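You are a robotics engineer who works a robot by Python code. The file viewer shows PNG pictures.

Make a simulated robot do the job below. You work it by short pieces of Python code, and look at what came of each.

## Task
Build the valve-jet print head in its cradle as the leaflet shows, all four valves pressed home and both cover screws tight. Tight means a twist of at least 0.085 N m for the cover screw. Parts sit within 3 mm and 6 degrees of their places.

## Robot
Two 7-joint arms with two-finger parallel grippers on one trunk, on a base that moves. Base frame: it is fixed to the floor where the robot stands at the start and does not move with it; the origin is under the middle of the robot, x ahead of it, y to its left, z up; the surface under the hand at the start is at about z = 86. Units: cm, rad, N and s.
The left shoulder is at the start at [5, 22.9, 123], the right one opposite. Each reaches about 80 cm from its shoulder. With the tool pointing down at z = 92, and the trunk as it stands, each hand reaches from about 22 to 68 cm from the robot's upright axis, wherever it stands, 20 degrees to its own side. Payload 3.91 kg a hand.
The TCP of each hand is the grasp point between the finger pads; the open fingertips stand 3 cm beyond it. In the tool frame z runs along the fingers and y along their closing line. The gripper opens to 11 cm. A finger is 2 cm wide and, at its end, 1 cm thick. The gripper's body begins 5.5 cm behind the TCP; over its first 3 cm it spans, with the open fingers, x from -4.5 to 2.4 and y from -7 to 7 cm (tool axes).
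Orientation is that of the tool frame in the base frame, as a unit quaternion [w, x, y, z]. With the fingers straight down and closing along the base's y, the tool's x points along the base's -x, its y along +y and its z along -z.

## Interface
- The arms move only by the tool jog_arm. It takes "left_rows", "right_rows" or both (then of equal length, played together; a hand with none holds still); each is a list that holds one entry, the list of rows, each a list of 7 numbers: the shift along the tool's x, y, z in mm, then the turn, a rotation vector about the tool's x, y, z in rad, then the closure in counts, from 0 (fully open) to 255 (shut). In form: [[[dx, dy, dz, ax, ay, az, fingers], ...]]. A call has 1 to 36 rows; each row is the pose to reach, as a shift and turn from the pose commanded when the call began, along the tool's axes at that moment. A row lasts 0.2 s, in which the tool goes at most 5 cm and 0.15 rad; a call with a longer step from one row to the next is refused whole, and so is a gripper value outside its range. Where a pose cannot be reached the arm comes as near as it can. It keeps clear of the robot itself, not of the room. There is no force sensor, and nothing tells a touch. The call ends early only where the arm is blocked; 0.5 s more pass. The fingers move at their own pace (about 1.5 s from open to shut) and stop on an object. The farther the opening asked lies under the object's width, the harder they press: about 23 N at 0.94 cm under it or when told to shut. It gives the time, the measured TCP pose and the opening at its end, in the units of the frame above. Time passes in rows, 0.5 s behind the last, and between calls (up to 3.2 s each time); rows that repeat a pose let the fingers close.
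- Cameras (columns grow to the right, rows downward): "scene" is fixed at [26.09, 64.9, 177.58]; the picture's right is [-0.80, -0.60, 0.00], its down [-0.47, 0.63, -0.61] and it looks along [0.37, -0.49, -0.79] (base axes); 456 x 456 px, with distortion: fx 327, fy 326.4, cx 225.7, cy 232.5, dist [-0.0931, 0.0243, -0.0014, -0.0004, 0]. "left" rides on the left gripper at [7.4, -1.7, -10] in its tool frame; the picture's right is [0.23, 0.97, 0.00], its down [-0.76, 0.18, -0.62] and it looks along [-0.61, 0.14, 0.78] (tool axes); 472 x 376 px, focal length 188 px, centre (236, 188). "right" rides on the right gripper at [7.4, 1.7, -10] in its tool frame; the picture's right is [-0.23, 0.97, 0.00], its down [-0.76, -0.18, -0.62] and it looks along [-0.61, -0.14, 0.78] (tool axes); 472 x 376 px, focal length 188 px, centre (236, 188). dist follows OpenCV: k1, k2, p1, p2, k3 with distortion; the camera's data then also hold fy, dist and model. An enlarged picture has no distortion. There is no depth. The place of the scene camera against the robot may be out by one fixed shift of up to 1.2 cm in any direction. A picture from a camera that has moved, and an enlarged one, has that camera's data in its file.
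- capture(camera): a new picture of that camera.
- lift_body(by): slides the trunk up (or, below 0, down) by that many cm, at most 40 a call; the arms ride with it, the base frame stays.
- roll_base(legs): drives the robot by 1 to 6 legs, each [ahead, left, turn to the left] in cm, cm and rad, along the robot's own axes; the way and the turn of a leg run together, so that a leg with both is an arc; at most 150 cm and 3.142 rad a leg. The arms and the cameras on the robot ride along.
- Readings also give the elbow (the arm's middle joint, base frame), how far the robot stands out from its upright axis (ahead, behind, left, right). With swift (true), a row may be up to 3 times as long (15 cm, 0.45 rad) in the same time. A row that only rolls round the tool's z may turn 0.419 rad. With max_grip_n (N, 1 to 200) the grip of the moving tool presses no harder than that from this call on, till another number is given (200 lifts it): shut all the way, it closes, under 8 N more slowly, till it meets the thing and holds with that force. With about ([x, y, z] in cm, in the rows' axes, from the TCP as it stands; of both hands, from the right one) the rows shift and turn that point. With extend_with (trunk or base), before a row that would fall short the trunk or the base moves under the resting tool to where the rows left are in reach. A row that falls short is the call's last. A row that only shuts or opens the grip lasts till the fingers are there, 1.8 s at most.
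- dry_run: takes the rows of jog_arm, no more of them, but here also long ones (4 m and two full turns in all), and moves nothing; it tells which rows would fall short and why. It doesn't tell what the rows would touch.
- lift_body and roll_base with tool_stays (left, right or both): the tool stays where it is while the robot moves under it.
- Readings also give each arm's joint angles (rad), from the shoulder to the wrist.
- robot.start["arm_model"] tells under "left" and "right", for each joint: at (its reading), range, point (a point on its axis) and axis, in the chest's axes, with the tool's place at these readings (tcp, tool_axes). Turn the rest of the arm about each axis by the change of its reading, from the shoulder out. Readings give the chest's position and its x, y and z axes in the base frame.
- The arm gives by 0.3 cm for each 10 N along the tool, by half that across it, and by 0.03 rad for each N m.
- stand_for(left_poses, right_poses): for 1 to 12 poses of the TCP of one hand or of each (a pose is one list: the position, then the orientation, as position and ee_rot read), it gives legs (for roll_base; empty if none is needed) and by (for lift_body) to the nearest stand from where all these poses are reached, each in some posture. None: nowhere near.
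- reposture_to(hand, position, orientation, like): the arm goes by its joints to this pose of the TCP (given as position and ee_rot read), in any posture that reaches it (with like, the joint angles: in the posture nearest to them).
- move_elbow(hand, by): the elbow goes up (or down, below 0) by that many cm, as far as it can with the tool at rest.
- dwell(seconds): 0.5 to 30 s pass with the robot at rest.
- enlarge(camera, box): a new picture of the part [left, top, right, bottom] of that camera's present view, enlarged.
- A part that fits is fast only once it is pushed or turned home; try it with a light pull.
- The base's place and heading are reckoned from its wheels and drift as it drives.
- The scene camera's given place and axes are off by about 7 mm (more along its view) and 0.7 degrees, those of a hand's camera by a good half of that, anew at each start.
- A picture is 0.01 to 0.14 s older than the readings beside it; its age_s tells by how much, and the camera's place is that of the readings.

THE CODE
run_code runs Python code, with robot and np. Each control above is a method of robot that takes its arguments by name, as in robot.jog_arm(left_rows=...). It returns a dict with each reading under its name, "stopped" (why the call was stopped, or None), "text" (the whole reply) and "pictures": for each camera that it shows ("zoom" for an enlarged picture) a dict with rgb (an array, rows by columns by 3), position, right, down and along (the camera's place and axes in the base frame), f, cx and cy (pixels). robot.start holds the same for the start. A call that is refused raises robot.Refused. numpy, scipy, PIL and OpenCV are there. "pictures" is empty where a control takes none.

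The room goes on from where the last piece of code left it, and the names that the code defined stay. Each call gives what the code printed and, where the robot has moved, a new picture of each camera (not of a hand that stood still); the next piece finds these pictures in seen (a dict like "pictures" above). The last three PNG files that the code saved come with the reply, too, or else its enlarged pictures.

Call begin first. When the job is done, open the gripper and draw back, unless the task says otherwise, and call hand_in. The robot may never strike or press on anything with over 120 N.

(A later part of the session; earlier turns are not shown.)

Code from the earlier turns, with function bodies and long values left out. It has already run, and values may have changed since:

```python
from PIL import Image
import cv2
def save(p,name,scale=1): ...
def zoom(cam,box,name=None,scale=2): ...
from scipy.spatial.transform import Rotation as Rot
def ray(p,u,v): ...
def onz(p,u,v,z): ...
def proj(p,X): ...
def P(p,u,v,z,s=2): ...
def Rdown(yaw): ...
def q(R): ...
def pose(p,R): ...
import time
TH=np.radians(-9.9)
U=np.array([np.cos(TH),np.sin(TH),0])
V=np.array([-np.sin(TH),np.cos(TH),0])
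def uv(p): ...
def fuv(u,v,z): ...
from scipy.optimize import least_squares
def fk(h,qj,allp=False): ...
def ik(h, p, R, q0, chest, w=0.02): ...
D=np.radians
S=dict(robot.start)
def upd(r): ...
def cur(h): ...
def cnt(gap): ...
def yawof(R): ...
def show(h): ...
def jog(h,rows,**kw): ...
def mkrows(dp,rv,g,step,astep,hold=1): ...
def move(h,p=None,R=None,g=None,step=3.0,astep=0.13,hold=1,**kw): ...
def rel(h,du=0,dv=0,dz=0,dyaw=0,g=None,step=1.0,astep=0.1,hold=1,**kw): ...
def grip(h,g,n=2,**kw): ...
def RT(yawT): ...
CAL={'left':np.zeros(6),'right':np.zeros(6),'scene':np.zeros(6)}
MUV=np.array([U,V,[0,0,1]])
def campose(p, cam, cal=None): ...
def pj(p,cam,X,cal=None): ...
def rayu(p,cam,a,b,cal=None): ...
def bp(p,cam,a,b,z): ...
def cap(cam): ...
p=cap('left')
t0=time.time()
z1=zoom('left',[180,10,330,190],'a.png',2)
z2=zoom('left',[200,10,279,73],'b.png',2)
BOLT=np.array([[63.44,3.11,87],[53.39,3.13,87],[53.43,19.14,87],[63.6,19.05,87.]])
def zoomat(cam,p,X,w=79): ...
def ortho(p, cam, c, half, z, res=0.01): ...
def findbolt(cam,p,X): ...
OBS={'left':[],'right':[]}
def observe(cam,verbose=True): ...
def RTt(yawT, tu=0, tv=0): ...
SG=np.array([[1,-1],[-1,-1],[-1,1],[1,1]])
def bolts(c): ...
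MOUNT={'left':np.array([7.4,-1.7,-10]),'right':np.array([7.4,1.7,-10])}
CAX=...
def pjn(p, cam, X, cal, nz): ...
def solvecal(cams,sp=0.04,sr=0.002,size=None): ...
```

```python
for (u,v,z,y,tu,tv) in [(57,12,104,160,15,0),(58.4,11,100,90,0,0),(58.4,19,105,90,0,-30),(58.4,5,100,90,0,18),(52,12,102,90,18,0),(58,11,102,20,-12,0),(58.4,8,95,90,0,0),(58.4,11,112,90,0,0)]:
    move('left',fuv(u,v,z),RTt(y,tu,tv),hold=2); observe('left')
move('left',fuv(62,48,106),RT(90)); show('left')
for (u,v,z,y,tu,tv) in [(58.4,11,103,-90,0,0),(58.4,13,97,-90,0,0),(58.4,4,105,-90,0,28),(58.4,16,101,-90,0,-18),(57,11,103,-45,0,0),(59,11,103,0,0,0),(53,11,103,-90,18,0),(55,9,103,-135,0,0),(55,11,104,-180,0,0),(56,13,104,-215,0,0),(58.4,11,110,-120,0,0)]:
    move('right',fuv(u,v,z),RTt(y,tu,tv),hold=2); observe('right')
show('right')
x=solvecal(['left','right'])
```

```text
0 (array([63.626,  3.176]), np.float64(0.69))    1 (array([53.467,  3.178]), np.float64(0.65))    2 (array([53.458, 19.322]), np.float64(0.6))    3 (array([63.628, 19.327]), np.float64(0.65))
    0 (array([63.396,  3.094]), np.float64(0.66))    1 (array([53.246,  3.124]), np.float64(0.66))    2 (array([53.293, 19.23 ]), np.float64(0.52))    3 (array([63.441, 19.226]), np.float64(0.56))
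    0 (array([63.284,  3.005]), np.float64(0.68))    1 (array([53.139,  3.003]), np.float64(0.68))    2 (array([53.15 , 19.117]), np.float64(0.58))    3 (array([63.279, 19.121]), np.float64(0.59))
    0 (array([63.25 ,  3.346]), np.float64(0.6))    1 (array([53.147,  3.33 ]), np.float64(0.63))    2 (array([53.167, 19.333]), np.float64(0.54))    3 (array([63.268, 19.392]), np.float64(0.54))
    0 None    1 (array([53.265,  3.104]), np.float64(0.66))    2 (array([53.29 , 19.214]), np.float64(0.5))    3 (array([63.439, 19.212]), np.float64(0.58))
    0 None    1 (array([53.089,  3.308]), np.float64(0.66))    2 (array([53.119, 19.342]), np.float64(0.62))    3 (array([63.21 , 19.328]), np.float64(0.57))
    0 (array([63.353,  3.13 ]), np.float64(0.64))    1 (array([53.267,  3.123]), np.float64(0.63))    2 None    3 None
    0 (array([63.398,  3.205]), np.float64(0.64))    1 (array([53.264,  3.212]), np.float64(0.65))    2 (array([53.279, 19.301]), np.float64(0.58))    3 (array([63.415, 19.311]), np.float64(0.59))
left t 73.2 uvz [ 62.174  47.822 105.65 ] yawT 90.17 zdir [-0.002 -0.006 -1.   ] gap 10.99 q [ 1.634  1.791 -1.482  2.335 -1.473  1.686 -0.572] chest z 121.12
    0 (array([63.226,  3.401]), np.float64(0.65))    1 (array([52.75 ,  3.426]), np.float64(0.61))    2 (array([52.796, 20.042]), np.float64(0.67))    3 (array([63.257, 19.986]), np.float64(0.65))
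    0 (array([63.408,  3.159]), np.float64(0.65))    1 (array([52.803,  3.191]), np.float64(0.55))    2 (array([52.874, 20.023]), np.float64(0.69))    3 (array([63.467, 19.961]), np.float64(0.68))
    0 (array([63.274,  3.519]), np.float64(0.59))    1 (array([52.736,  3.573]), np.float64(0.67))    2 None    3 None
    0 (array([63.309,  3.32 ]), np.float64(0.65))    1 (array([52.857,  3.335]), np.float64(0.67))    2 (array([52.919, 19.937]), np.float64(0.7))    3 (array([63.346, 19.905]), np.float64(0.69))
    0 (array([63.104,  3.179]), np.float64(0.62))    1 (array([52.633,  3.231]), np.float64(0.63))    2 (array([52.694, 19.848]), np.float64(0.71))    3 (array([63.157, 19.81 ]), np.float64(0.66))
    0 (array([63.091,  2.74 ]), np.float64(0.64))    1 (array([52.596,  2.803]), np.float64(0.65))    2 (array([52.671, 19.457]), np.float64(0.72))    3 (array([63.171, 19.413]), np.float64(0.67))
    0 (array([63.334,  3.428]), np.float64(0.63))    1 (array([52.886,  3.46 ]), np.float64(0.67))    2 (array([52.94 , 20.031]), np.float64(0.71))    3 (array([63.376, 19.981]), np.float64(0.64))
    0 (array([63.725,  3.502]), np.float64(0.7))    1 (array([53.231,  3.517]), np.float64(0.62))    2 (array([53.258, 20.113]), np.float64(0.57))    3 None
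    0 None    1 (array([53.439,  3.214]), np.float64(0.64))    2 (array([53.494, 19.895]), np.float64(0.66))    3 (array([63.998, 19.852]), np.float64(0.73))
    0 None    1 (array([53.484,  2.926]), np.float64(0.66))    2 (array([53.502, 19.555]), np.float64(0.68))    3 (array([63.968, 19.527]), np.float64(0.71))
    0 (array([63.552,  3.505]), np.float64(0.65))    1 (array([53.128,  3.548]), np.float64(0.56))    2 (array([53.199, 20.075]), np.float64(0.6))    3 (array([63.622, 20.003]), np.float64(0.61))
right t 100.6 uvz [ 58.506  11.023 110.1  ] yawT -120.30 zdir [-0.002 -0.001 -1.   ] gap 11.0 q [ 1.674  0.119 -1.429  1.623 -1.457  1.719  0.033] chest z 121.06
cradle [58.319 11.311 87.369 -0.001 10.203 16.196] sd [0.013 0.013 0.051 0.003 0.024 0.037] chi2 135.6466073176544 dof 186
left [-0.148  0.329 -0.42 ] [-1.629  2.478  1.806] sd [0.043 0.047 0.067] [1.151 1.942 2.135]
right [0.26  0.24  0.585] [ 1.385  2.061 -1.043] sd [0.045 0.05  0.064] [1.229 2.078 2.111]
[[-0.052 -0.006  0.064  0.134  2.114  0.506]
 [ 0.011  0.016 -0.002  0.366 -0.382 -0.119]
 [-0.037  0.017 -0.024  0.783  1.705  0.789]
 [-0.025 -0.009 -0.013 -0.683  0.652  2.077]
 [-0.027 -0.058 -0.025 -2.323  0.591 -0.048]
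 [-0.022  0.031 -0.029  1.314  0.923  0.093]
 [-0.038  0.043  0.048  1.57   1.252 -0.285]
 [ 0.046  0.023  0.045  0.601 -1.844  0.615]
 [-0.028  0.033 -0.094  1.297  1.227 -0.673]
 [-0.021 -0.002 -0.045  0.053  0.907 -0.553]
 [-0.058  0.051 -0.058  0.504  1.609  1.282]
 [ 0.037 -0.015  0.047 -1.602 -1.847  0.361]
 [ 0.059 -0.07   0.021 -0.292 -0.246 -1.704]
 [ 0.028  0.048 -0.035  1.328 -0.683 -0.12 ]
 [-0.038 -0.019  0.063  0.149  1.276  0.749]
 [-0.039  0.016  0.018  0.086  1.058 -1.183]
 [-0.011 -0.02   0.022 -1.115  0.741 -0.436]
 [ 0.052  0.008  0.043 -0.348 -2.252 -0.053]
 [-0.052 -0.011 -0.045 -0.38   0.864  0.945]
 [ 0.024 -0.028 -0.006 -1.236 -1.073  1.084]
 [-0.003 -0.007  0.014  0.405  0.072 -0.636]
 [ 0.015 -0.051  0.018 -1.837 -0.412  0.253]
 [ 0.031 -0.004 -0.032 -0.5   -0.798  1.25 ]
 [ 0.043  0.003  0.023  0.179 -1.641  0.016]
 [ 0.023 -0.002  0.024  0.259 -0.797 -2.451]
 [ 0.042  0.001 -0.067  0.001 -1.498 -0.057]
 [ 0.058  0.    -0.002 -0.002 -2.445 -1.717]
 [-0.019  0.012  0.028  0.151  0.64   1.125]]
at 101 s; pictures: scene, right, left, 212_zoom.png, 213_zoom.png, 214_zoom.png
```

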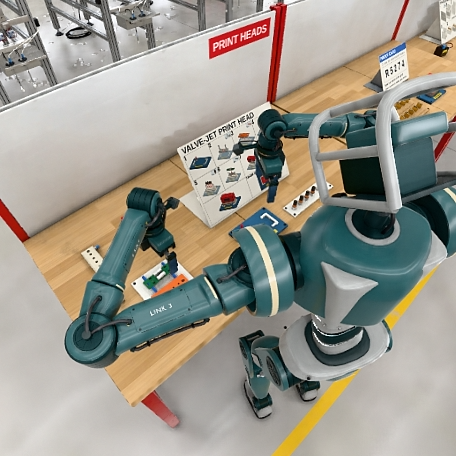

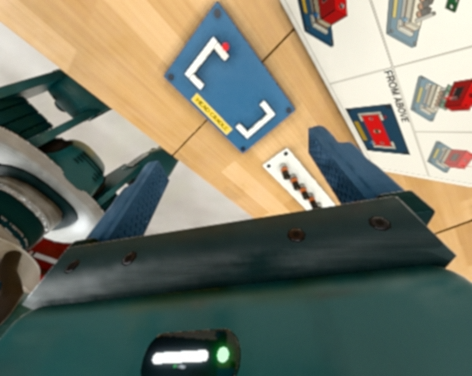

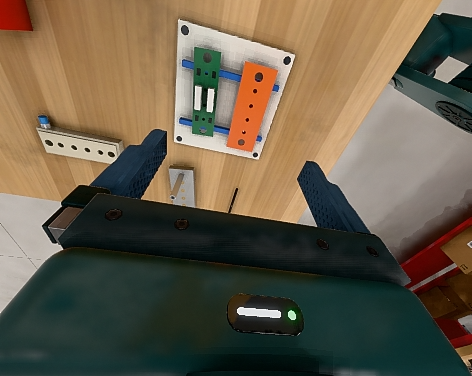

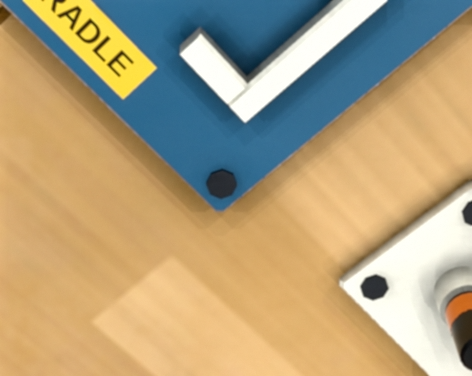

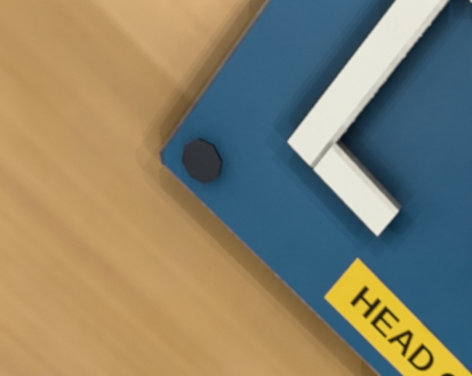

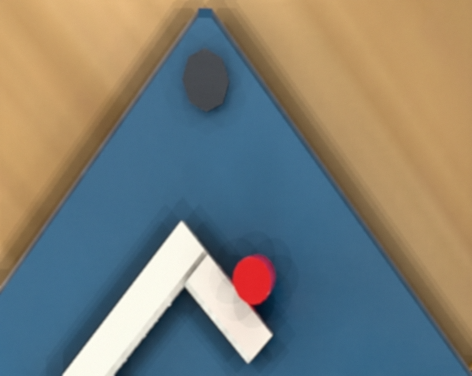

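```python
x=solvecal(['left','right'],size=np.array([10.2,16.2]),sp=0.04,sr=0.0015)
CAL['left']=x[6:12].copy(); CAL['right']=x[12:18].copy(); CR=x[:6].copy(); BOLT=bolts(CR)
import os,pickle
def mosaic(cam,l,t,r,b,scale=4):
    # stitched enlarged picture of the box, as one pinhole picture
    w=int(round(472/scale)); h=int(round(w*376/472)); p=None
    l,t=max(0,int(l)),max(0,int(t)); r,b=min(472,int(np.ceil(r))),min(376,int(np.ceil(b)))
    W,H=int((r-l)*scale),int((b-t)*scale); out=np.zeros((H,W,3),np.uint8)
    xs=np.linspace(l,max(l,r-w),int(np.ceil(max(0,r-l-w)/(w-3)))+1); ys=np.linspace(t,max(t,b-h),int(np.ceil(max(0,b-t-h)/(h-3)))+1)
    F=188.0*scale; cx=(236-l)*scale; cy=(188-t)*scale
    XX,YY=np.meshgrid(np.arange(W)+.5,np.arange(H)+.5)
    for y0 in ys:
        for x0 in xs:
            x0=int(min(round(x0),472-w)); y0=int(min(round(y0),376-h))
            z=zoom(cam,[x0,y0,x0+w,y0+h]); p=z
            mx=((XX-cx)/F*z['f']+z['cx']-.5).astype(np.float32); my=((YY-cy)/F*z['f']+z['cy']-.5).astype(np.float32)
            ok=(mx>-.5)&(mx<471.5)&(my>-.5)&(my<375.5)
            im=cv2.remap(z['rgb'].astype(np.uint8),mx,my,cv2.INTER_CUBIC,borderMode=cv2.BORDER_REPLICATE); out[ok]=im[ok]
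    d=dict(p); d.update(rgb=out,f=F,cx=cx,cy=cy,cam=cam,tcp=uv(cur(cam)[0]),R=cur(cam)[1]); return d
def look(cam,c,half,zr,scale=4,name=None,up=1):
    hu,hv=(half,half) if np.isscalar(half) else half
    p=cap(cam); X=np.array([[c[0]+a*hu,c[1]+b*hv,z] for a in(-1,1) for b in(-1,1) for z in zr])
    px=pj(p,cam,X); m=mosaic(cam,px[:,0].min(),px[:,1].min(),px[:,0].max(),min(px[:,1].max(),260),scale)
    if name: save(m,name,up)
    return m
def gridim(im,c,half,res,step=1.0):
    hu,hv=(half,half) if np.isscalar(half) else half
    im=im.copy(); ov=im.copy()
    for u in np.arange(np.ceil((c[0]-hu)/step)*step,c[0]+hu,step):
        y=int(round((c[0]+hu-u)/res-.5)); cv2.line(ov,(0,y),(im.shape[1],y),(0,255,255),1); cv2.putText(im,'%g'%round(u,2),(2,y-2),0,.4,(255,0,255),1)
    for v in np.arange(np.ceil((c[1]-hv)/step)*step,c[1]+hv,step):
        x=int(round((c[1]+hv-v)/res-.5)); cv2.line(ov,(x,0),(x,im.shape[0]),(0,255,255),1); cv2.putText(im,'%g'%round(v,2),(x+2,10),0,.4,(255,0,255),1)
    return cv2.addWeighted(im,.7,ov,.3,0)
def oview(m,c,half,z,name=None,res=0.015,step=1.0):
    im,_,_=ortho(m,m['cam'],c,half,z,res); im=gridim(im,c,half,res,step)
    if name: Image.fromarray(im).save(name)
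    return im
def tri(obs):
    A=np.zeros((3,3)); b=np.zeros(3); rs=[]
    for m,a,c in obs:
        o,d=rayu(m,m['cam'],a,c); M=np.eye(3)-np.outer(d,d); A+=M; b+=M@o; rs.append((M,o))
    X=np.linalg.solve(A,b); return X,round(max(np.linalg.norm(M@(X-o)) for M,o in rs),3)
move('right',fuv(55.5,-16,101),RT(-90),hold=2)
move('left',fuv(68.7,70,101),RT(98),hold=2); show('left')
mP1=look('left',(68.7,68),(4,8),(86,93),4,'a.png')
move('left',fuv(70,68,101),RT(8),hold=2); show('left')
mP2=look('left',(68.7,68),(4,8),(86,93),4,'b.png')
mR1=look('right',(55.5,-14),(3,14),(86,91),4,'c.png')
```

```text
cradle [58.318 11.311 87.367 -0.001 10.201 16.199] sd [0.012 0.012 0.047 0.002 0.002 0.002] chi2 151.1650292615428 dof 188
left [-0.142  0.329 -0.421] [-1.608  2.377  1.555] sd [0.04  0.042 0.039] [1.068 1.827 2.029]
right [0.259 0.233 0.581] [ 1.14   2.128 -1.164] sd [0.043 0.044 0.039] [1.129 1.967 1.999]
[[-0.062 -0.007  0.064  0.146  1.449  0.413]
 [ 0.013  0.02  -0.004  0.243 -0.239 -0.11 ]
 [-0.046  0.02  -0.022  0.583  1.236  0.713]
 [-0.03  -0.009 -0.014 -0.545  0.427  1.674]
 [-0.029 -0.07  -0.026 -1.624  0.455  0.004]
 [-0.026  0.037 -0.029  0.982  0.66   0.04 ]
 [-0.044  0.051  0.047  1.061  0.889 -0.136]
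 [ 0.056  0.025  0.044  0.435 -1.266  0.422]
 [-0.035  0.04  -0.093  0.917  0.859 -0.645]
 [-0.027 -0.001 -0.045  0.035  0.642 -0.532]
 [-0.064  0.051 -0.059  0.438  1.068  1.149]
 [ 0.046 -0.021  0.051 -1.22  -1.326  0.257]
 [ 0.062 -0.071  0.018 -0.146 -0.091 -1.489]
 [ 0.031  0.054 -0.031  0.908 -0.452 -0.045]
 [-0.043 -0.018  0.065  0.074  0.886  0.676]
 [-0.041  0.016  0.015  0.068  0.663 -1.027]
 [-0.016 -0.027  0.022 -0.853  0.618 -0.386]
 [ 0.062  0.008  0.042 -0.296 -1.584 -0.066]
 [-0.057 -0.013 -0.047 -0.324  0.584  0.905]
 [ 0.029 -0.035 -0.008 -0.862 -0.736  0.722]
 [-0.005 -0.006  0.011  0.269  0.021 -0.549]
 [ 0.017 -0.058  0.019 -1.356 -0.232  0.251]
 [ 0.036 -0.005 -0.031 -0.398 -0.493  1.155]
 [ 0.051  0.005  0.026  0.139 -1.142  0.022]
 [ 0.026 -0.001  0.025  0.122 -0.58  -2.299]
 [ 0.049  0.002 -0.067 -0.014 -1.046  0.071]
 [ 0.07   0.001 -0.002 -0.055 -1.675 -1.378]
 [-0.023  0.013  0.028  0.143  0.466  0.998]]
left t 106.5 uvz [ 68.493  70.069 101.   ] yawT 97.96 zdir [ 0.002 -0.001 -1.   ] gap 10.99 q [ 1.567  1.977 -1.583  1.693 -1.569  1.553 -1.271] chest z 120.54
left t 110.2 uvz [ 70.215  67.995 101.12 ] yawT 7.72 zdir [ 0.  0. -1.] gap 10.99 q [ 1.497  1.916 -1.525  1.695 -1.55   1.545 -2.78 ] chest z 120.18
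at 110 s; pictures: scene, right, left, a.png, b.png, c.png
```

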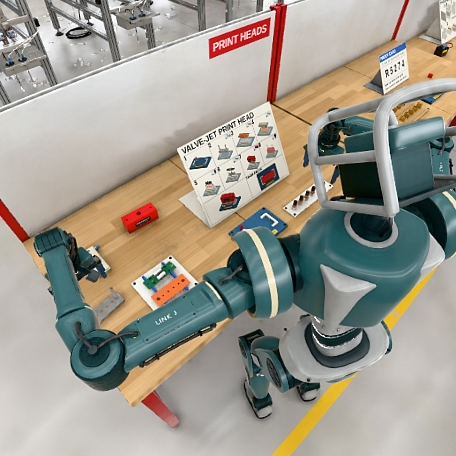

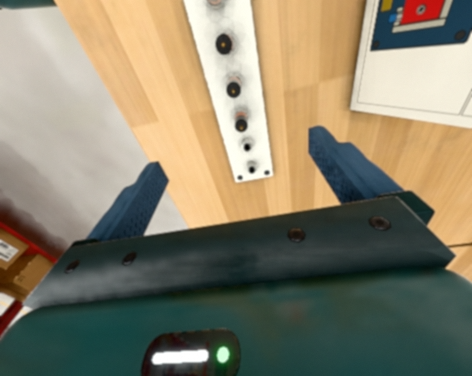

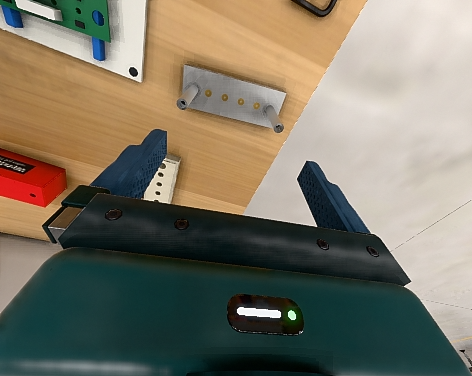

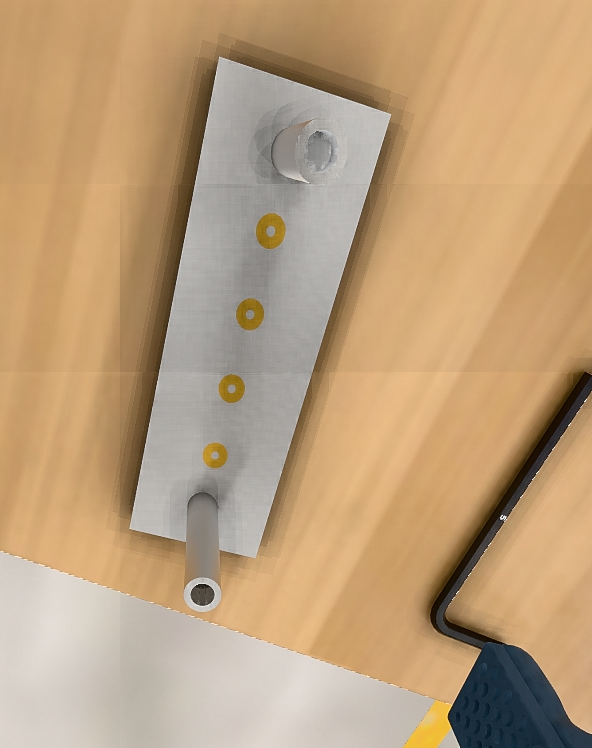

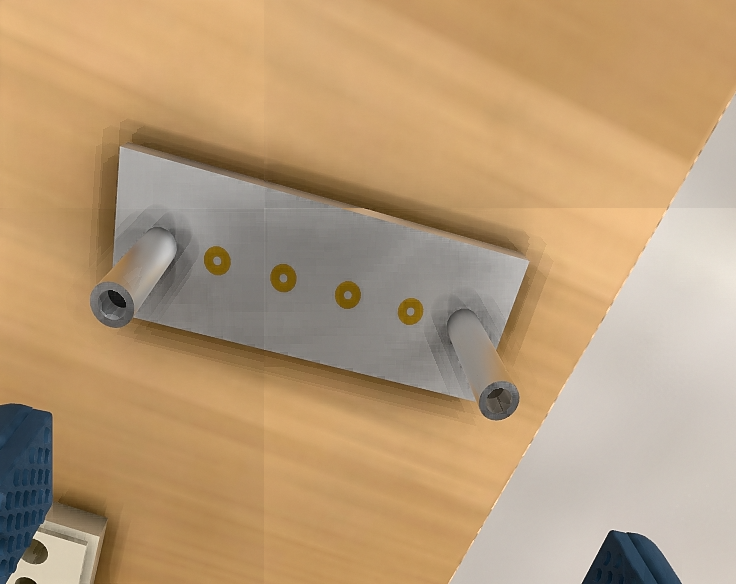

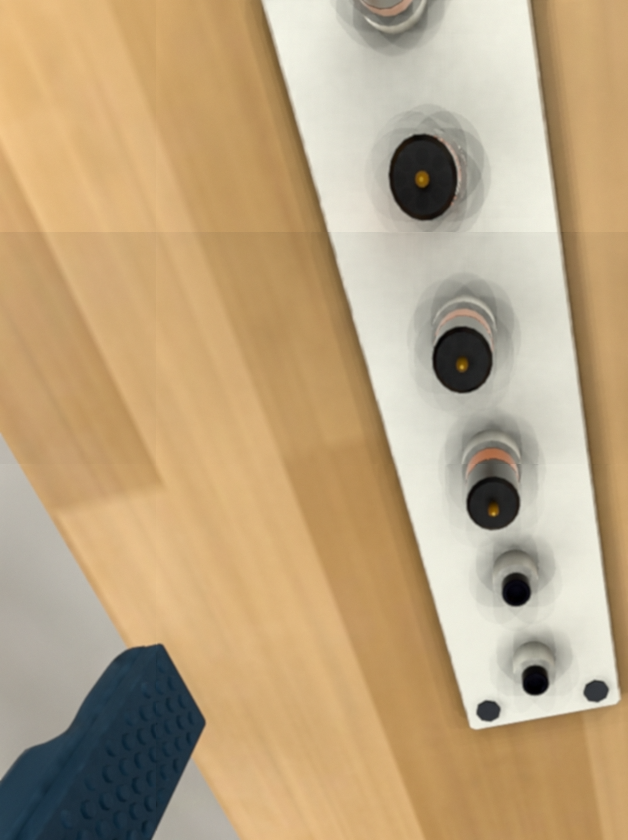

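```python
pts={'n1':((270.5,231),(217,261)),'n2':((250,314),(283.5,278)),'n3':((231.5,388.5),(347.5,295)),'n4':((215,455),(410,311.5)),'post1':((321,150),(112.5,304)),'post2':((202.5,594.5),(499,401)),'cA':((391,114),(120,147)),'cB':((256,557),(529,261))}
for k,(a,b) in pts.items(): print(k,*tri([(mP1,*a),(mP2,*b)]))
zt=tri([(mP1,250,314),(mP2,283.5,278)])[0][2]
for a in [(219,56),(391,114),(256,557),(130,528)]: print(bp(mP1,'left',*a,zt))
oview(mP1,(68.7,68),(4,8),zt,'a.png'); oview(mP2,(68.7,68),(4,8),zt,'b.png')
```

```text
n1 [69.191 63.929 87.45 ] 0.025
n2 [68.936 65.896 87.419] 0.029
n3 [68.687 67.853 87.461] 0.022
n4 [68.44  69.805 87.479] 0.021
post1 [69.399 62.246 93.563] 0.036
post2 [68.216 71.486 93.693] 0.024
cA [67.41  60.716 87.459] 0.032
cB [65.907 72.441 87.518] 0.038
[71.723 61.229 87.419]
[67.395 60.681 87.419]
[65.879 72.44  87.419]
[70.194 73.007 87.419]
at 110 s; pictures: a.png, b.png
```

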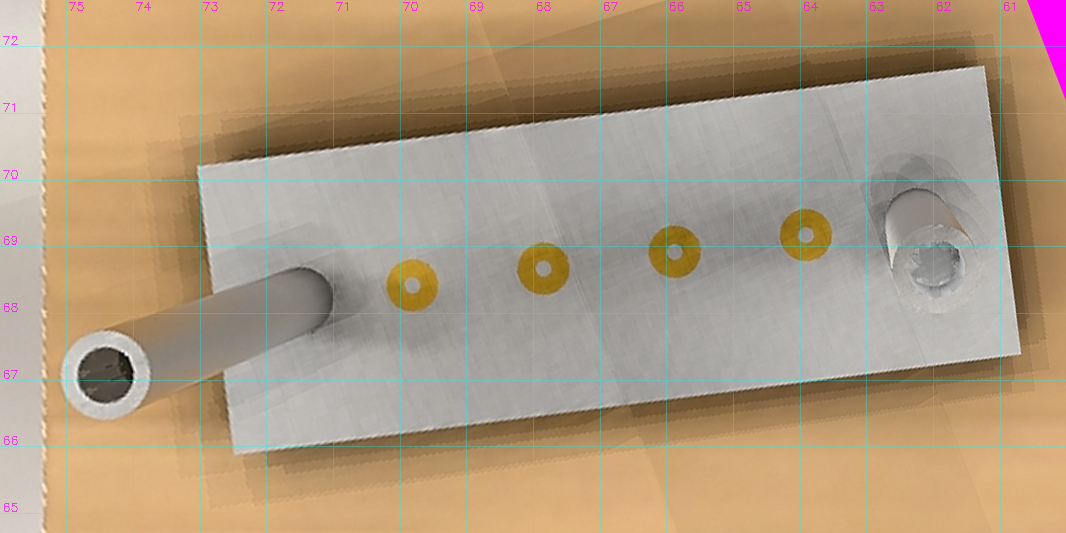

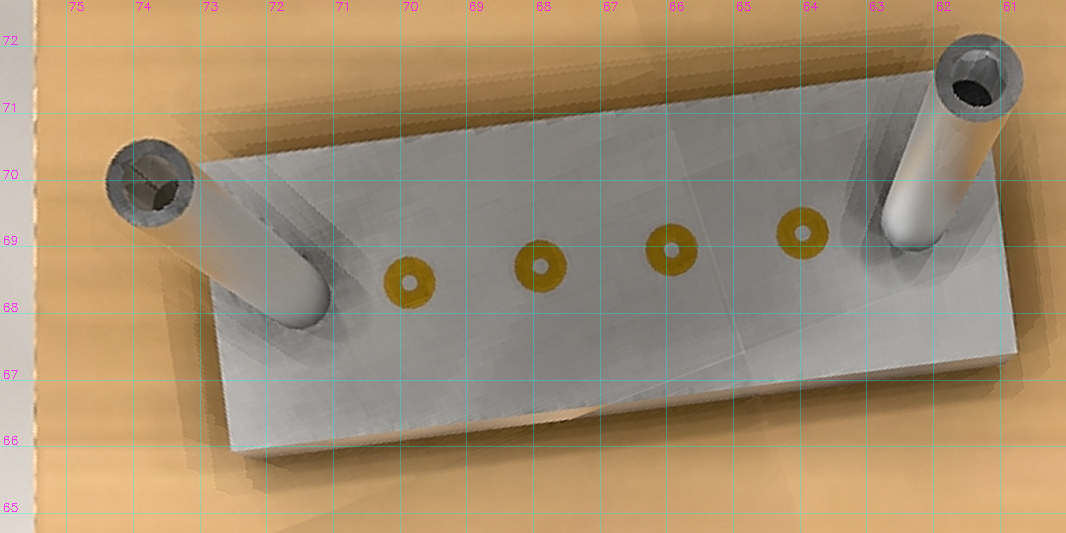

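```python
move('left',fuv(68.8,66.9,101),RT(97.4),hold=2)
FM={}
for k,(g,nm) in enumerate([(0,'a.png'),(153,'b.png'),(255,'c.png')]):
    grip('left',g,n=3); print(S['left_finger_gap'])
    FM[k]=mosaic('left',120,115,350,230,4); FM[k]['gap']=S['left_finger_gap']; save(FM[k],nm)
```

```text
10.99
4.39
0.0
at 118 s; pictures: scene, left, a.png, b.png, c.png
```

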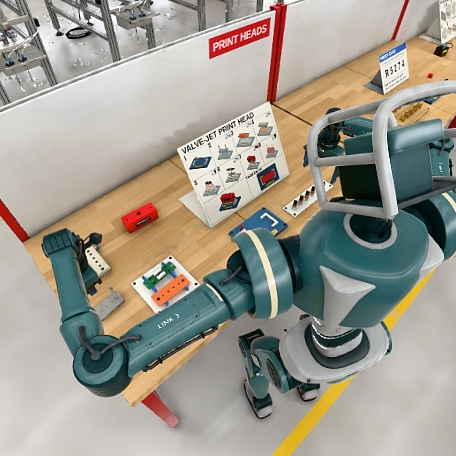

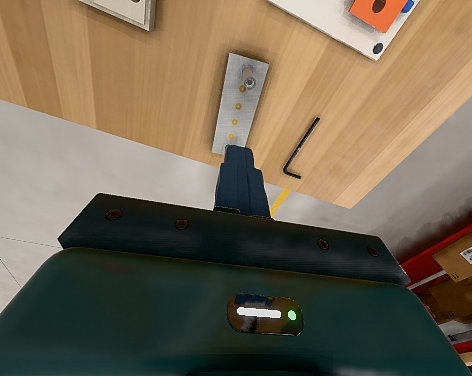

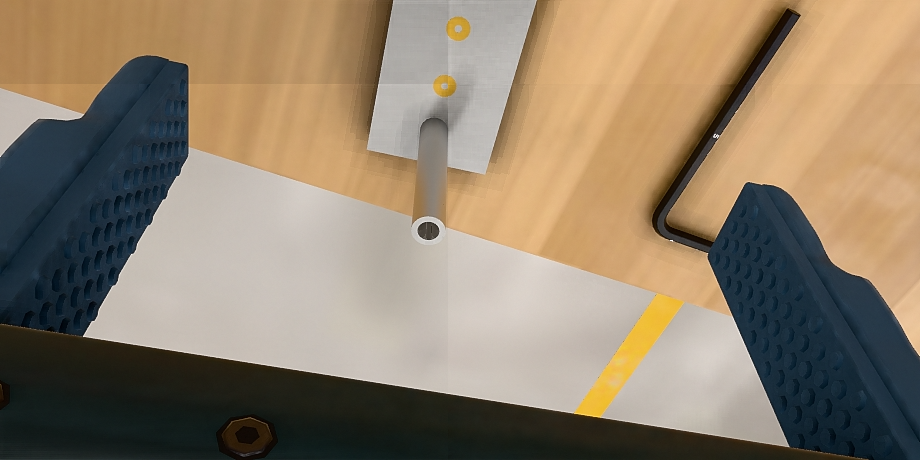

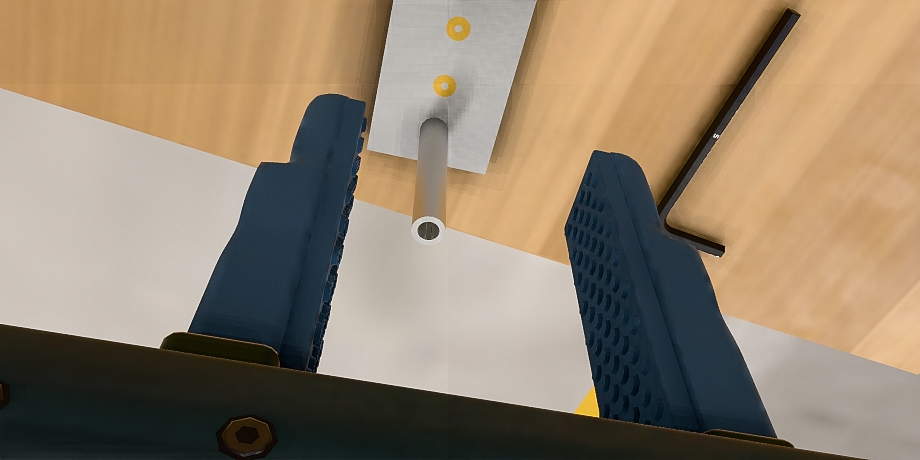

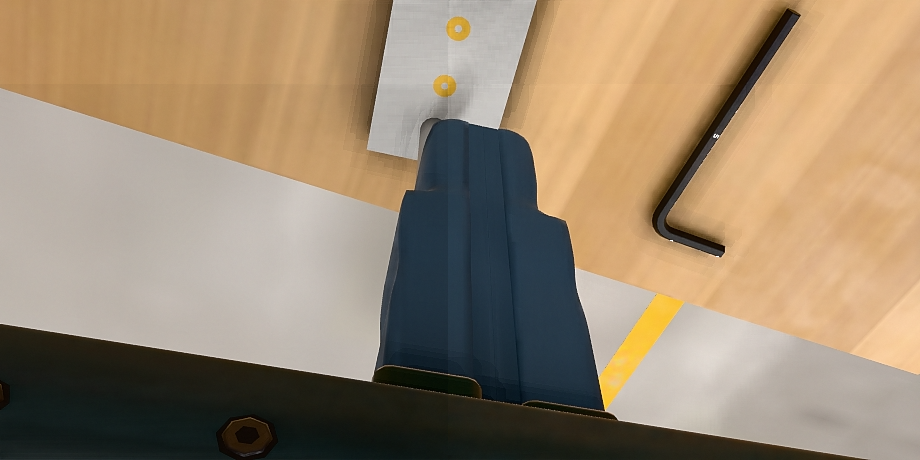

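```python
def toolray(m,a,b):
    o,d=rayu(m,m['cam'],a,b); Rt=MUV@m['R'].as_matrix()
    return Rt.T@(o-m['tcp']),Rt.T@d
def tritool(obs):
    A=np.zeros((3,3)); b=np.zeros(3); rs=[]
    for m,a,c,sh in obs:
        o,d=toolray(m,a,c); o=o-np.array([0,sh,0]); M=np.eye(3)-np.outer(d,d); A+=M; b+=M@o; rs.append((M,o))
    X=np.linalg.solve(A,b); return X,round(max(np.linalg.norm(M@(X-o)) for M,o in rs),3)
print('R near',tritool([(FM[0],747,182,5.495),(FM[1],594,150,2.195)]))
print('R far',tritool([(FM[0],708,256,5.495),(FM[1],565,229,2.195)]))
print('L near',tritool([(FM[0],188,64,-5.495),(FM[1],366,102,-2.195)]))
print('all near',tritool([(FM[0],747,182,5.495),(FM[1],594,150,2.195),(FM[0],188,64,-5.495),(FM[1],366,102,-2.195)]))
print('all far',tritool([(FM[0],708,256,5.495),(FM[1],565,229,2.195),(FM[0],188,156,-5.495)]))
print(toolray(FM[0],0,0)[0])
```

```text
R near (array([0.976, 0.07 , 2.847]), np.float64(0.008))
R far (array([-0.952,  0.094,  2.855]), np.float64(0.013))
L near (array([ 0.935, -0.099,  2.872]), np.float64(0.001))
all near (array([ 1.077, -0.046,  2.602]), np.float64(0.047))
all far (array([-0.822, -0.009,  2.619]), np.float64(0.035))
[  7.316  -1.908 -10.569]
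at 118 s; pictures: none, as the robot has not moved
```

```python
from scipy.ndimage import map_coordinates, gaussian_filter
def circ(m,X,r,tol=0.15,sign=0,arc=(0,360),chan=None,it=2,draw=None):
    # fit circle of about radius r at plane z=X[2]; sign=+1: brighter outside
    cam=m['cam']; img=m.get('_f')
    if img is None: img=m['_f']=gaussian_filter(m['rgb'].astype(float),(0.8,0.8,0))
    c=np.array(X[:2],float)
    for k in range(it):
        an=np.radians(np.linspace(arc[0],arc[1],72,endpoint=False)); rr=np.arange(max(0.02,r-tol),r+tol,0.005)
        Pn=np.stack([c[0]+np.outer(np.cos(an),rr),c[1]+np.outer(np.sin(an),rr),np.full((72,len(rr)),X[2])],-1)
        px=pj(m,cam,Pn.reshape(-1,3))-.5
        val=np.stack([map_coordinates(img[...,i],[px[:,1],px[:,0]],order=1,mode='nearest') for i in range(3)],-1).reshape(72,len(rr),3)
        g=np.gradient(gaussian_filter(val,(0,2,0)),axis=1)
        if chan is not None: sc=g@np.array(chan,float)
        else: sc=np.linalg.norm(g,axis=-1) if sign==0 else sign*g.sum(-1)
        j=sc.argmax(1); w=sc.max(1); E=Pn[np.arange(72),j,:2]; ok=(j>0)&(j<len(rr)-1)&(w>0.25*np.median(w))
        if ok.sum()<15: return None
        s=least_squares(lambda y:np.linalg.norm(E[ok]-y[:2],axis=1)-y[2],np.r_[c,r],loss='cauchy',f_scale=0.01)
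        c=s.x[:2]; r=s.x[2]; inl=np.mean(abs(s.fun)<0.02)*ok.mean(); tol=min(tol,0.08)
    return np.r_[c,X[2]],r,inl
def fit2d(model,pts):
    # similarity fit; returns centre, yaw deg, scale, rms
    a=np.array(model)[:,0]+1j*np.array(model)[:,1]; b=np.array(pts)[:,0]+1j*np.array(pts)[:,1]
    k=np.vdot(a-a.mean(),b-b.mean())/np.vdot(a-a.mean(),a-a.mean()); t=b.mean()-k*a.mean()
    return np.array([t.real,t.imag]),np.degrees(np.angle(k)),abs(k),np.sqrt(np.mean(abs(k*a+t-b)**2))
def place(model,c,yaw,z):
    a=D(yaw); M=np.array(model,float); R2=np.array([[np.cos(a),-np.sin(a)],[np.sin(a),np.cos(a)]])
    return np.c_[M[:,:2]@R2.T+np.array(c[:2]),z+(M[:,2] if M.shape[1]>2 else np.zeros(len(M)))]
def fitpart(m,model,pts):
    # level part: fit u,v,z,yaw to the pixels of the measured points
    px=pj(m,m['cam'],np.array(pts)); c,y,k,_=fit2d(model,pts)
    s=least_squares(lambda x:(pj(m,m['cam'],place(model,x[:2],x[3],x[2]))-px).ravel(),np.r_[c,pts[0][2]-(model[0][2] if len(model[0])>2 else 0),y])
    return s.x,np.sqrt(np.mean(s.fun**2))
NOZ=[[0,-3,0],[0,-1,0],[0,1,0],[0,3,0]]
def measplate(m,c,yaw,z):
    pts=[]
    for X in place(NOZ,c,yaw,z):
        f=circ(m,X,0.39,0.25,chan=[0,0,1]); pts.append(f[0]); print('  ',f)
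    return fitpart(m,NOZ,pts)
print(measplate(mP1,(68.81,66.87),7.3,87.3)); print(measplate(mP2,(68.81,66.87),7.3,87.3))
grip('left',cnt(6.6))
move('left',fuv(68.81,66.87,91.5),RT(97.3),step=2,hold=2); show('left')
m=look('left',(68.8,66.9),(4,7),(86,88),4,'a.png')
print(measplate(m,(68.81,66.87),7.3,87.25))
```

```text
(array([69.162, 63.915, 87.3  ]), np.float64(0.3897592804753394), np.float64(1.0))
   (array([68.909, 65.892, 87.3  ]), np.float64(0.39004472223001385), np.float64(1.0))
   (array([68.653, 67.87 , 87.3  ]), np.float64(0.3893028526468297), np.float64(1.0))
   (array([68.403, 69.848, 87.3  ]), np.float64(0.38737217374728994), np.float64(1.0))
(array([68.774, 66.892, 87.227,  7.303]), np.float64(0.028193560663741155))
   (array([69.228, 63.953, 87.3  ]), np.float64(0.38942115594898535), np.float64(1.0))
   (array([68.978, 65.928, 87.3  ]), np.float64(0.38976199563849345), np.float64(1.0))
   (array([68.73 , 67.905, 87.3  ]), np.float64(0.3905198726456471), np.float64(1.0))
   (array([68.481, 69.879, 87.3  ]), np.float64(0.3885688418064702), np.float64(1.0))
(array([68.879, 66.924, 87.191,  7.179]), np.float64(0.020278362525900713))
left t 120.9 uvz [68.886 66.829 91.53 ] yawT 97.14 zdir [ 0.002 -0.004 -1.   ] gap 6.58 q [ 1.349  1.897 -1.707  1.73  -1.552  1.216 -1.175] chest z 119.37
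   (array([69.038, 63.936, 87.25 ]), np.float64(0.38969781743571513), np.float64(0.8055555555555556))
   (array([68.788, 65.912, 87.25 ]), np.float64(0.38994388687546916), np.float64(1.0))
   (array([68.542, 67.886, 87.25 ]), np.float64(0.38962270120748566), np.float64(1.0))
   (array([68.296, 69.86 , 87.25 ]), np.float64(0.3893369102393004), np.float64(1.0))
(array([68.652, 66.934, 87.176,  7.139]), np.float64(0.030650798002868067))
at 121 s; pictures: scene, left, a.png
```

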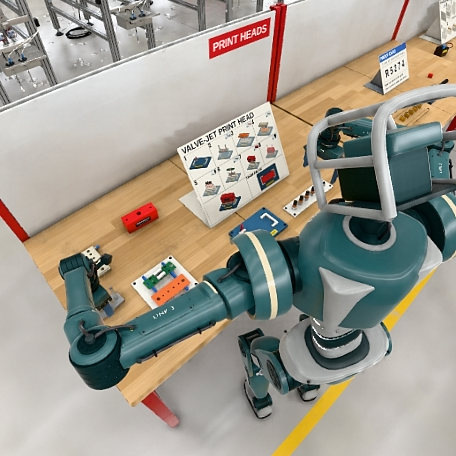

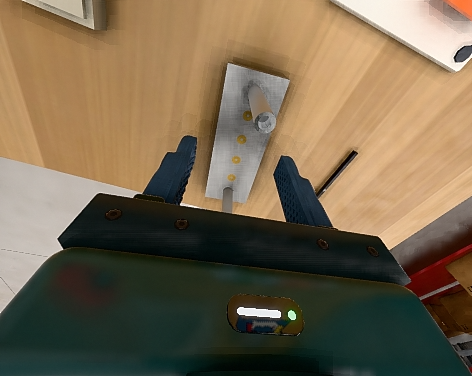

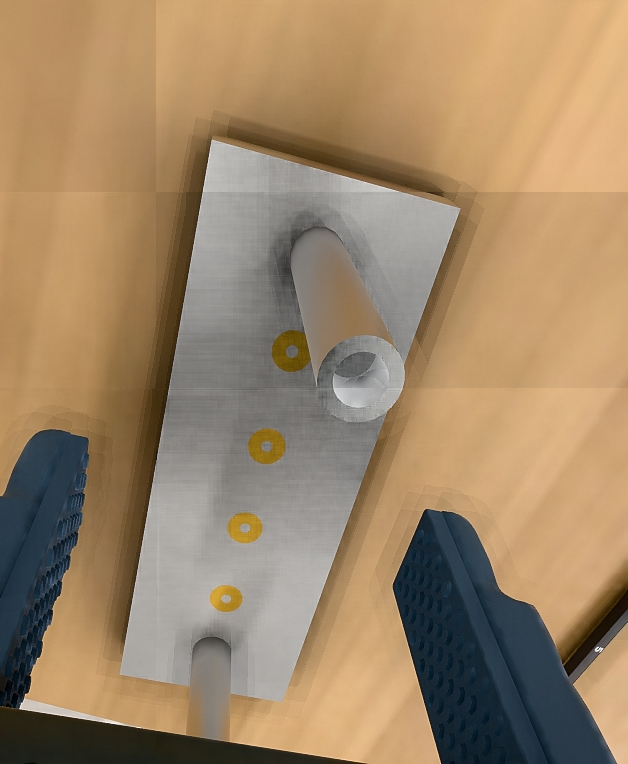

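```python
rel('left',-0.22,0.1,-2.3,hold=2); show('left')
grip('left',255,n=3); show('left')
rel('left',0,0,3,step=1.0); rel('left',0,0,8,step=2); show('left')
m=look('left',uv(cur('left')[0]),(4,7),(97,99),4,'a.png')
tp=uv(cur('left')[0]); pp,_=measplate(m,tp,7.2,tp[2]-2.05); print(pp,pp[:3]-tp,pp[3]+90-(yawof(cur('left')[1])-np.degrees(TH)))
```

```text
left t 122.2 uvz [68.656 66.981 89.22 ] yawT 97.14 zdir [ 0.002 -0.004 -1.   ] gap 6.58 q [ 1.323  1.876 -1.761  1.712 -1.553  1.133 -1.173] chest z 119.37
left t 123.4 uvz [68.655 66.991 89.21 ] yawT 97.14 zdir [ 0.002 -0.004 -1.   ] gap 4.36 q [ 1.323  1.876 -1.763  1.712 -1.553  1.133 -1.173] chest z 119.37
left t 126.3 uvz [ 68.674  66.822 100.16 ] yawT 97.14 zdir [ 0.002 -0.004 -1.   ] gap 4.36 q [ 1.337  1.967 -1.421  1.778 -1.496  1.485 -1.183] chest z 118.8
   (array([69.111, 64.04 , 98.11 ]), np.float64(0.3970188496947529), np.float64(0.736111111111111))
   (array([68.848, 66.036, 98.11 ]), np.float64(0.3957951491523886), np.float64(1.0))
   (array([68.583, 68.032, 98.11 ]), np.float64(0.39442752894588806), np.float64(1.0))
   (array([68.317, 70.029, 98.11 ]), np.float64(0.3946097803880696), np.float64(1.0))
[68.734 66.987 98.196  7.548] [ 0.06   0.165 -1.964] 0.4035247193120455
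at 126 s; pictures: scene, left, a.png
```

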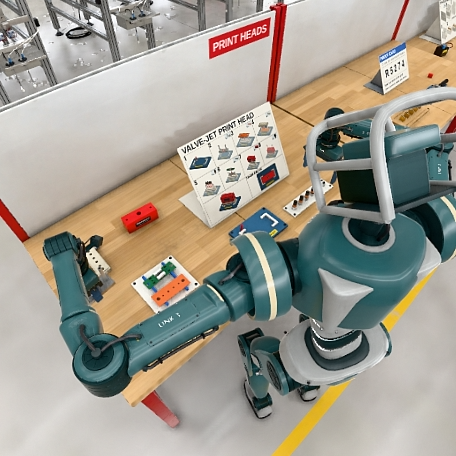

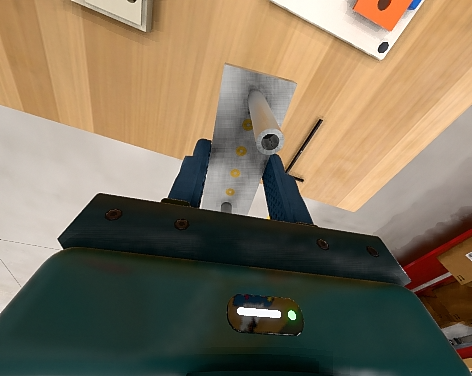

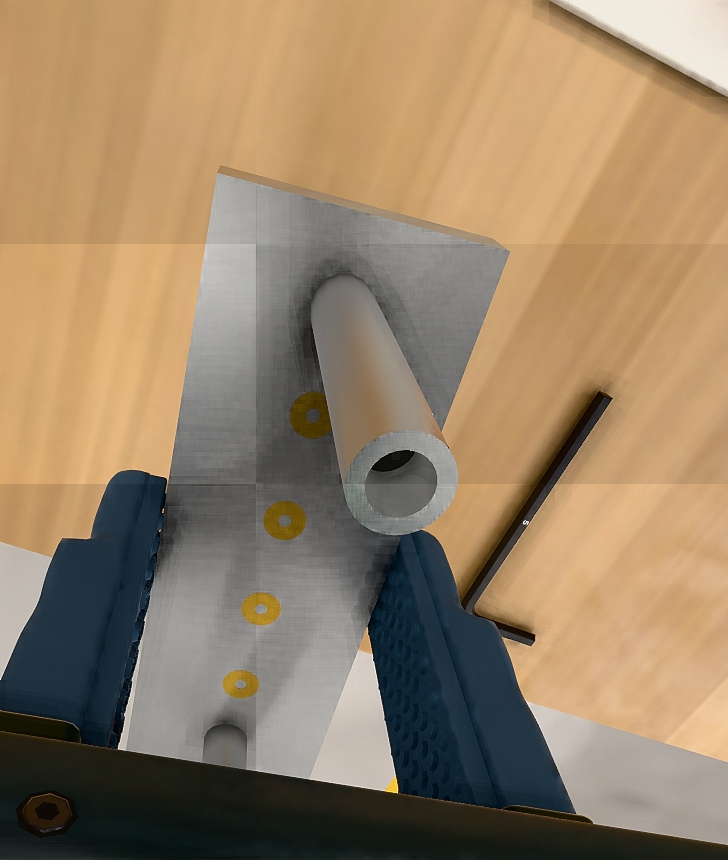

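```python
def fixpose(m,verbose=True,sp=0.06,sr=0.002,extra=None):
    # correct the picture's pose from the cradle bolts; returns corrected copy
    cam=m['cam']; p=cap(cam); ids=[];px=[]
    for i,X in enumerate(BOLT):
        f=findbolt(cam,p,X)
        if f is not None and np.linalg.norm(f[1][:2]-X[:2])<0.4: ids.append(i); px.append(f[0])
    if not ids: print('no bolts'); return m
    px=np.array(px)
    s=least_squares(lambda nz:np.r_[((pjn(p,cam,BOLT[ids],CAL[cam],nz)-px)/0.12).ravel(),nz[:3]/sp,nz[3:]/sr],np.zeros(6),x_scale=[.05]*3+[.002]*3)
    if verbose: print('bolts',ids,'nz',s.x[:3],s.x[3:]*1000,'chi2 %.1f'%(2*s.cost))
    return applynz(m,s.x)
def applynz(m,nz):
    d=dict(m); Rn=MUV.T@Rot.from_rotvec(nz[3:]).as_matrix()@MUV; tcp=MUV.T@m['tcp']
    d['position']=tcp+MUV.T@nz[:3]+Rn@(np.array(m['position'])-tcp)
    for k in('right','down','along'): d[k]=Rn@np.array(m[k])
    d['tcp']=m['tcp']+nz[:3]; d['R']=Rot.from_matrix(Rn)*m['R']; d['nz']=nz
    return d
move('left',fuv(60,45,102),RT(90))
move('left',fuv(53,14,101),RT(90),hold=2); show('left')
mC1=fixpose(look('left',(58.3,11.3),(6,9),(87,88),4,'a.png'))
move('left',fuv(63.5,14,101),RT(90),hold=2); show('left')
mC2=fixpose(look('left',(58.3,11.3),(6,9),(87,88),4,'b.png'))
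```

```text
left t 132.4 uvz [ 53.173  13.777 101.07 ] yawT 90.08 zdir [ 0.    -0.003 -1.   ] gap 4.36 q [ 1.415  0.457 -1.379  2.121 -1.63   1.744  0.52 ] chest z 119.0
bolts [3] nz [0.043 0.03  0.031] [ 0.641 -0.997  0.081] chi2 1.4
left t 133.8 uvz [ 63.405  14.243 101.03 ] yawT 89.92 zdir [ 0.001  0.004 -1.   ] gap 4.36 q [ 1.428  0.559 -1.367  1.862 -1.653  1.731  0.161] chest z 119.0
bolts [1, 2] nz [-0.07   0.079  0.022] [ 1.34   1.311 -0.915] chi2 4.4
at 134 s; pictures: scene, left, a.png, b.png
```

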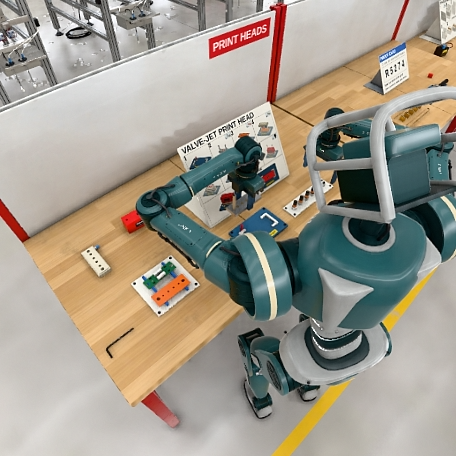

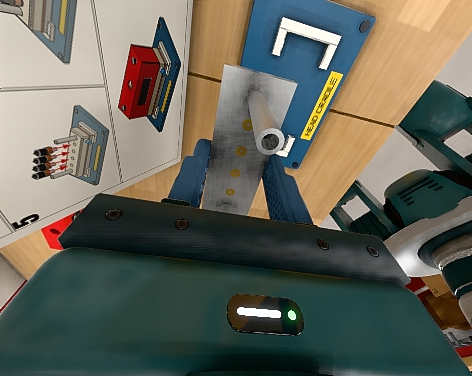

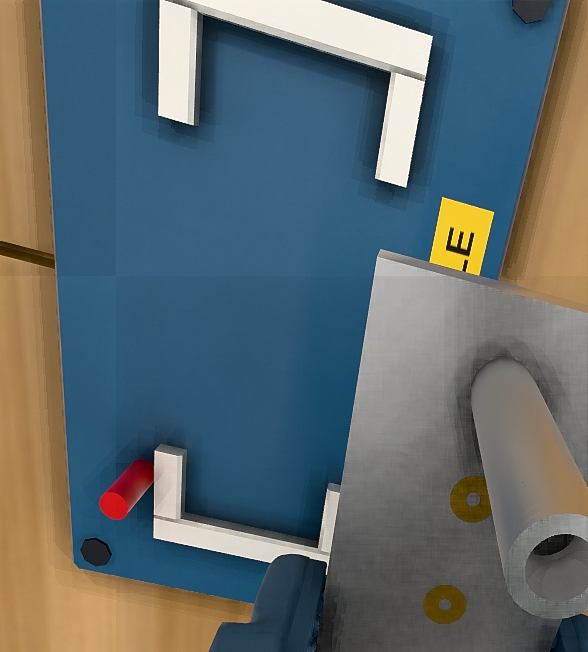

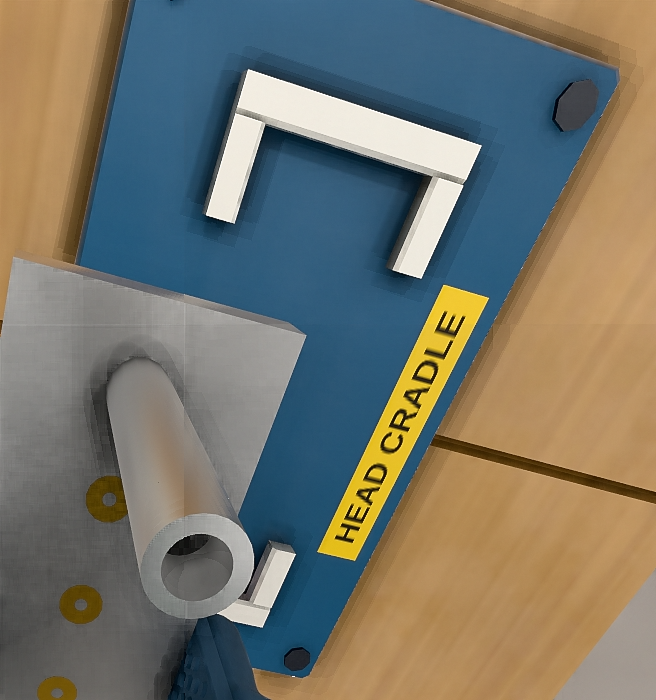

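```python
print('wall corner',tri([(mC1,432,36),(mC2,481,146)]),tri([(mC1,406,187),(mC2,419,278)]),tri([(mC1,158,116),(mC2,205,214)]))
print('label',tri([(mC1,443,197),(mC2,444,285)]),tri([(mC1,494,212),(mC2,489,296)]))
a=oview(mC1,(58.3,11.3),(4.5,8),88.0); b=oview(mC2,(58.3,11.3),(4.5,8),88.0)
Image.fromarray(a).save('a.png'); Image.fromarray(b).save('b.png')
```

```text
wall corner (array([55.282,  4.472, 87.921]), np.float64(0.013)) (array([55.275,  7.307, 87.775]), np.float64(0.012)) (array([61.374,  7.303, 87.875]), np.float64(0.012))
label (array([54.299,  7.309, 87.255]), np.float64(0.013)) (array([52.912,  7.289, 87.204]), np.float64(0.012))
at 134 s; pictures: a.png, b.png
```

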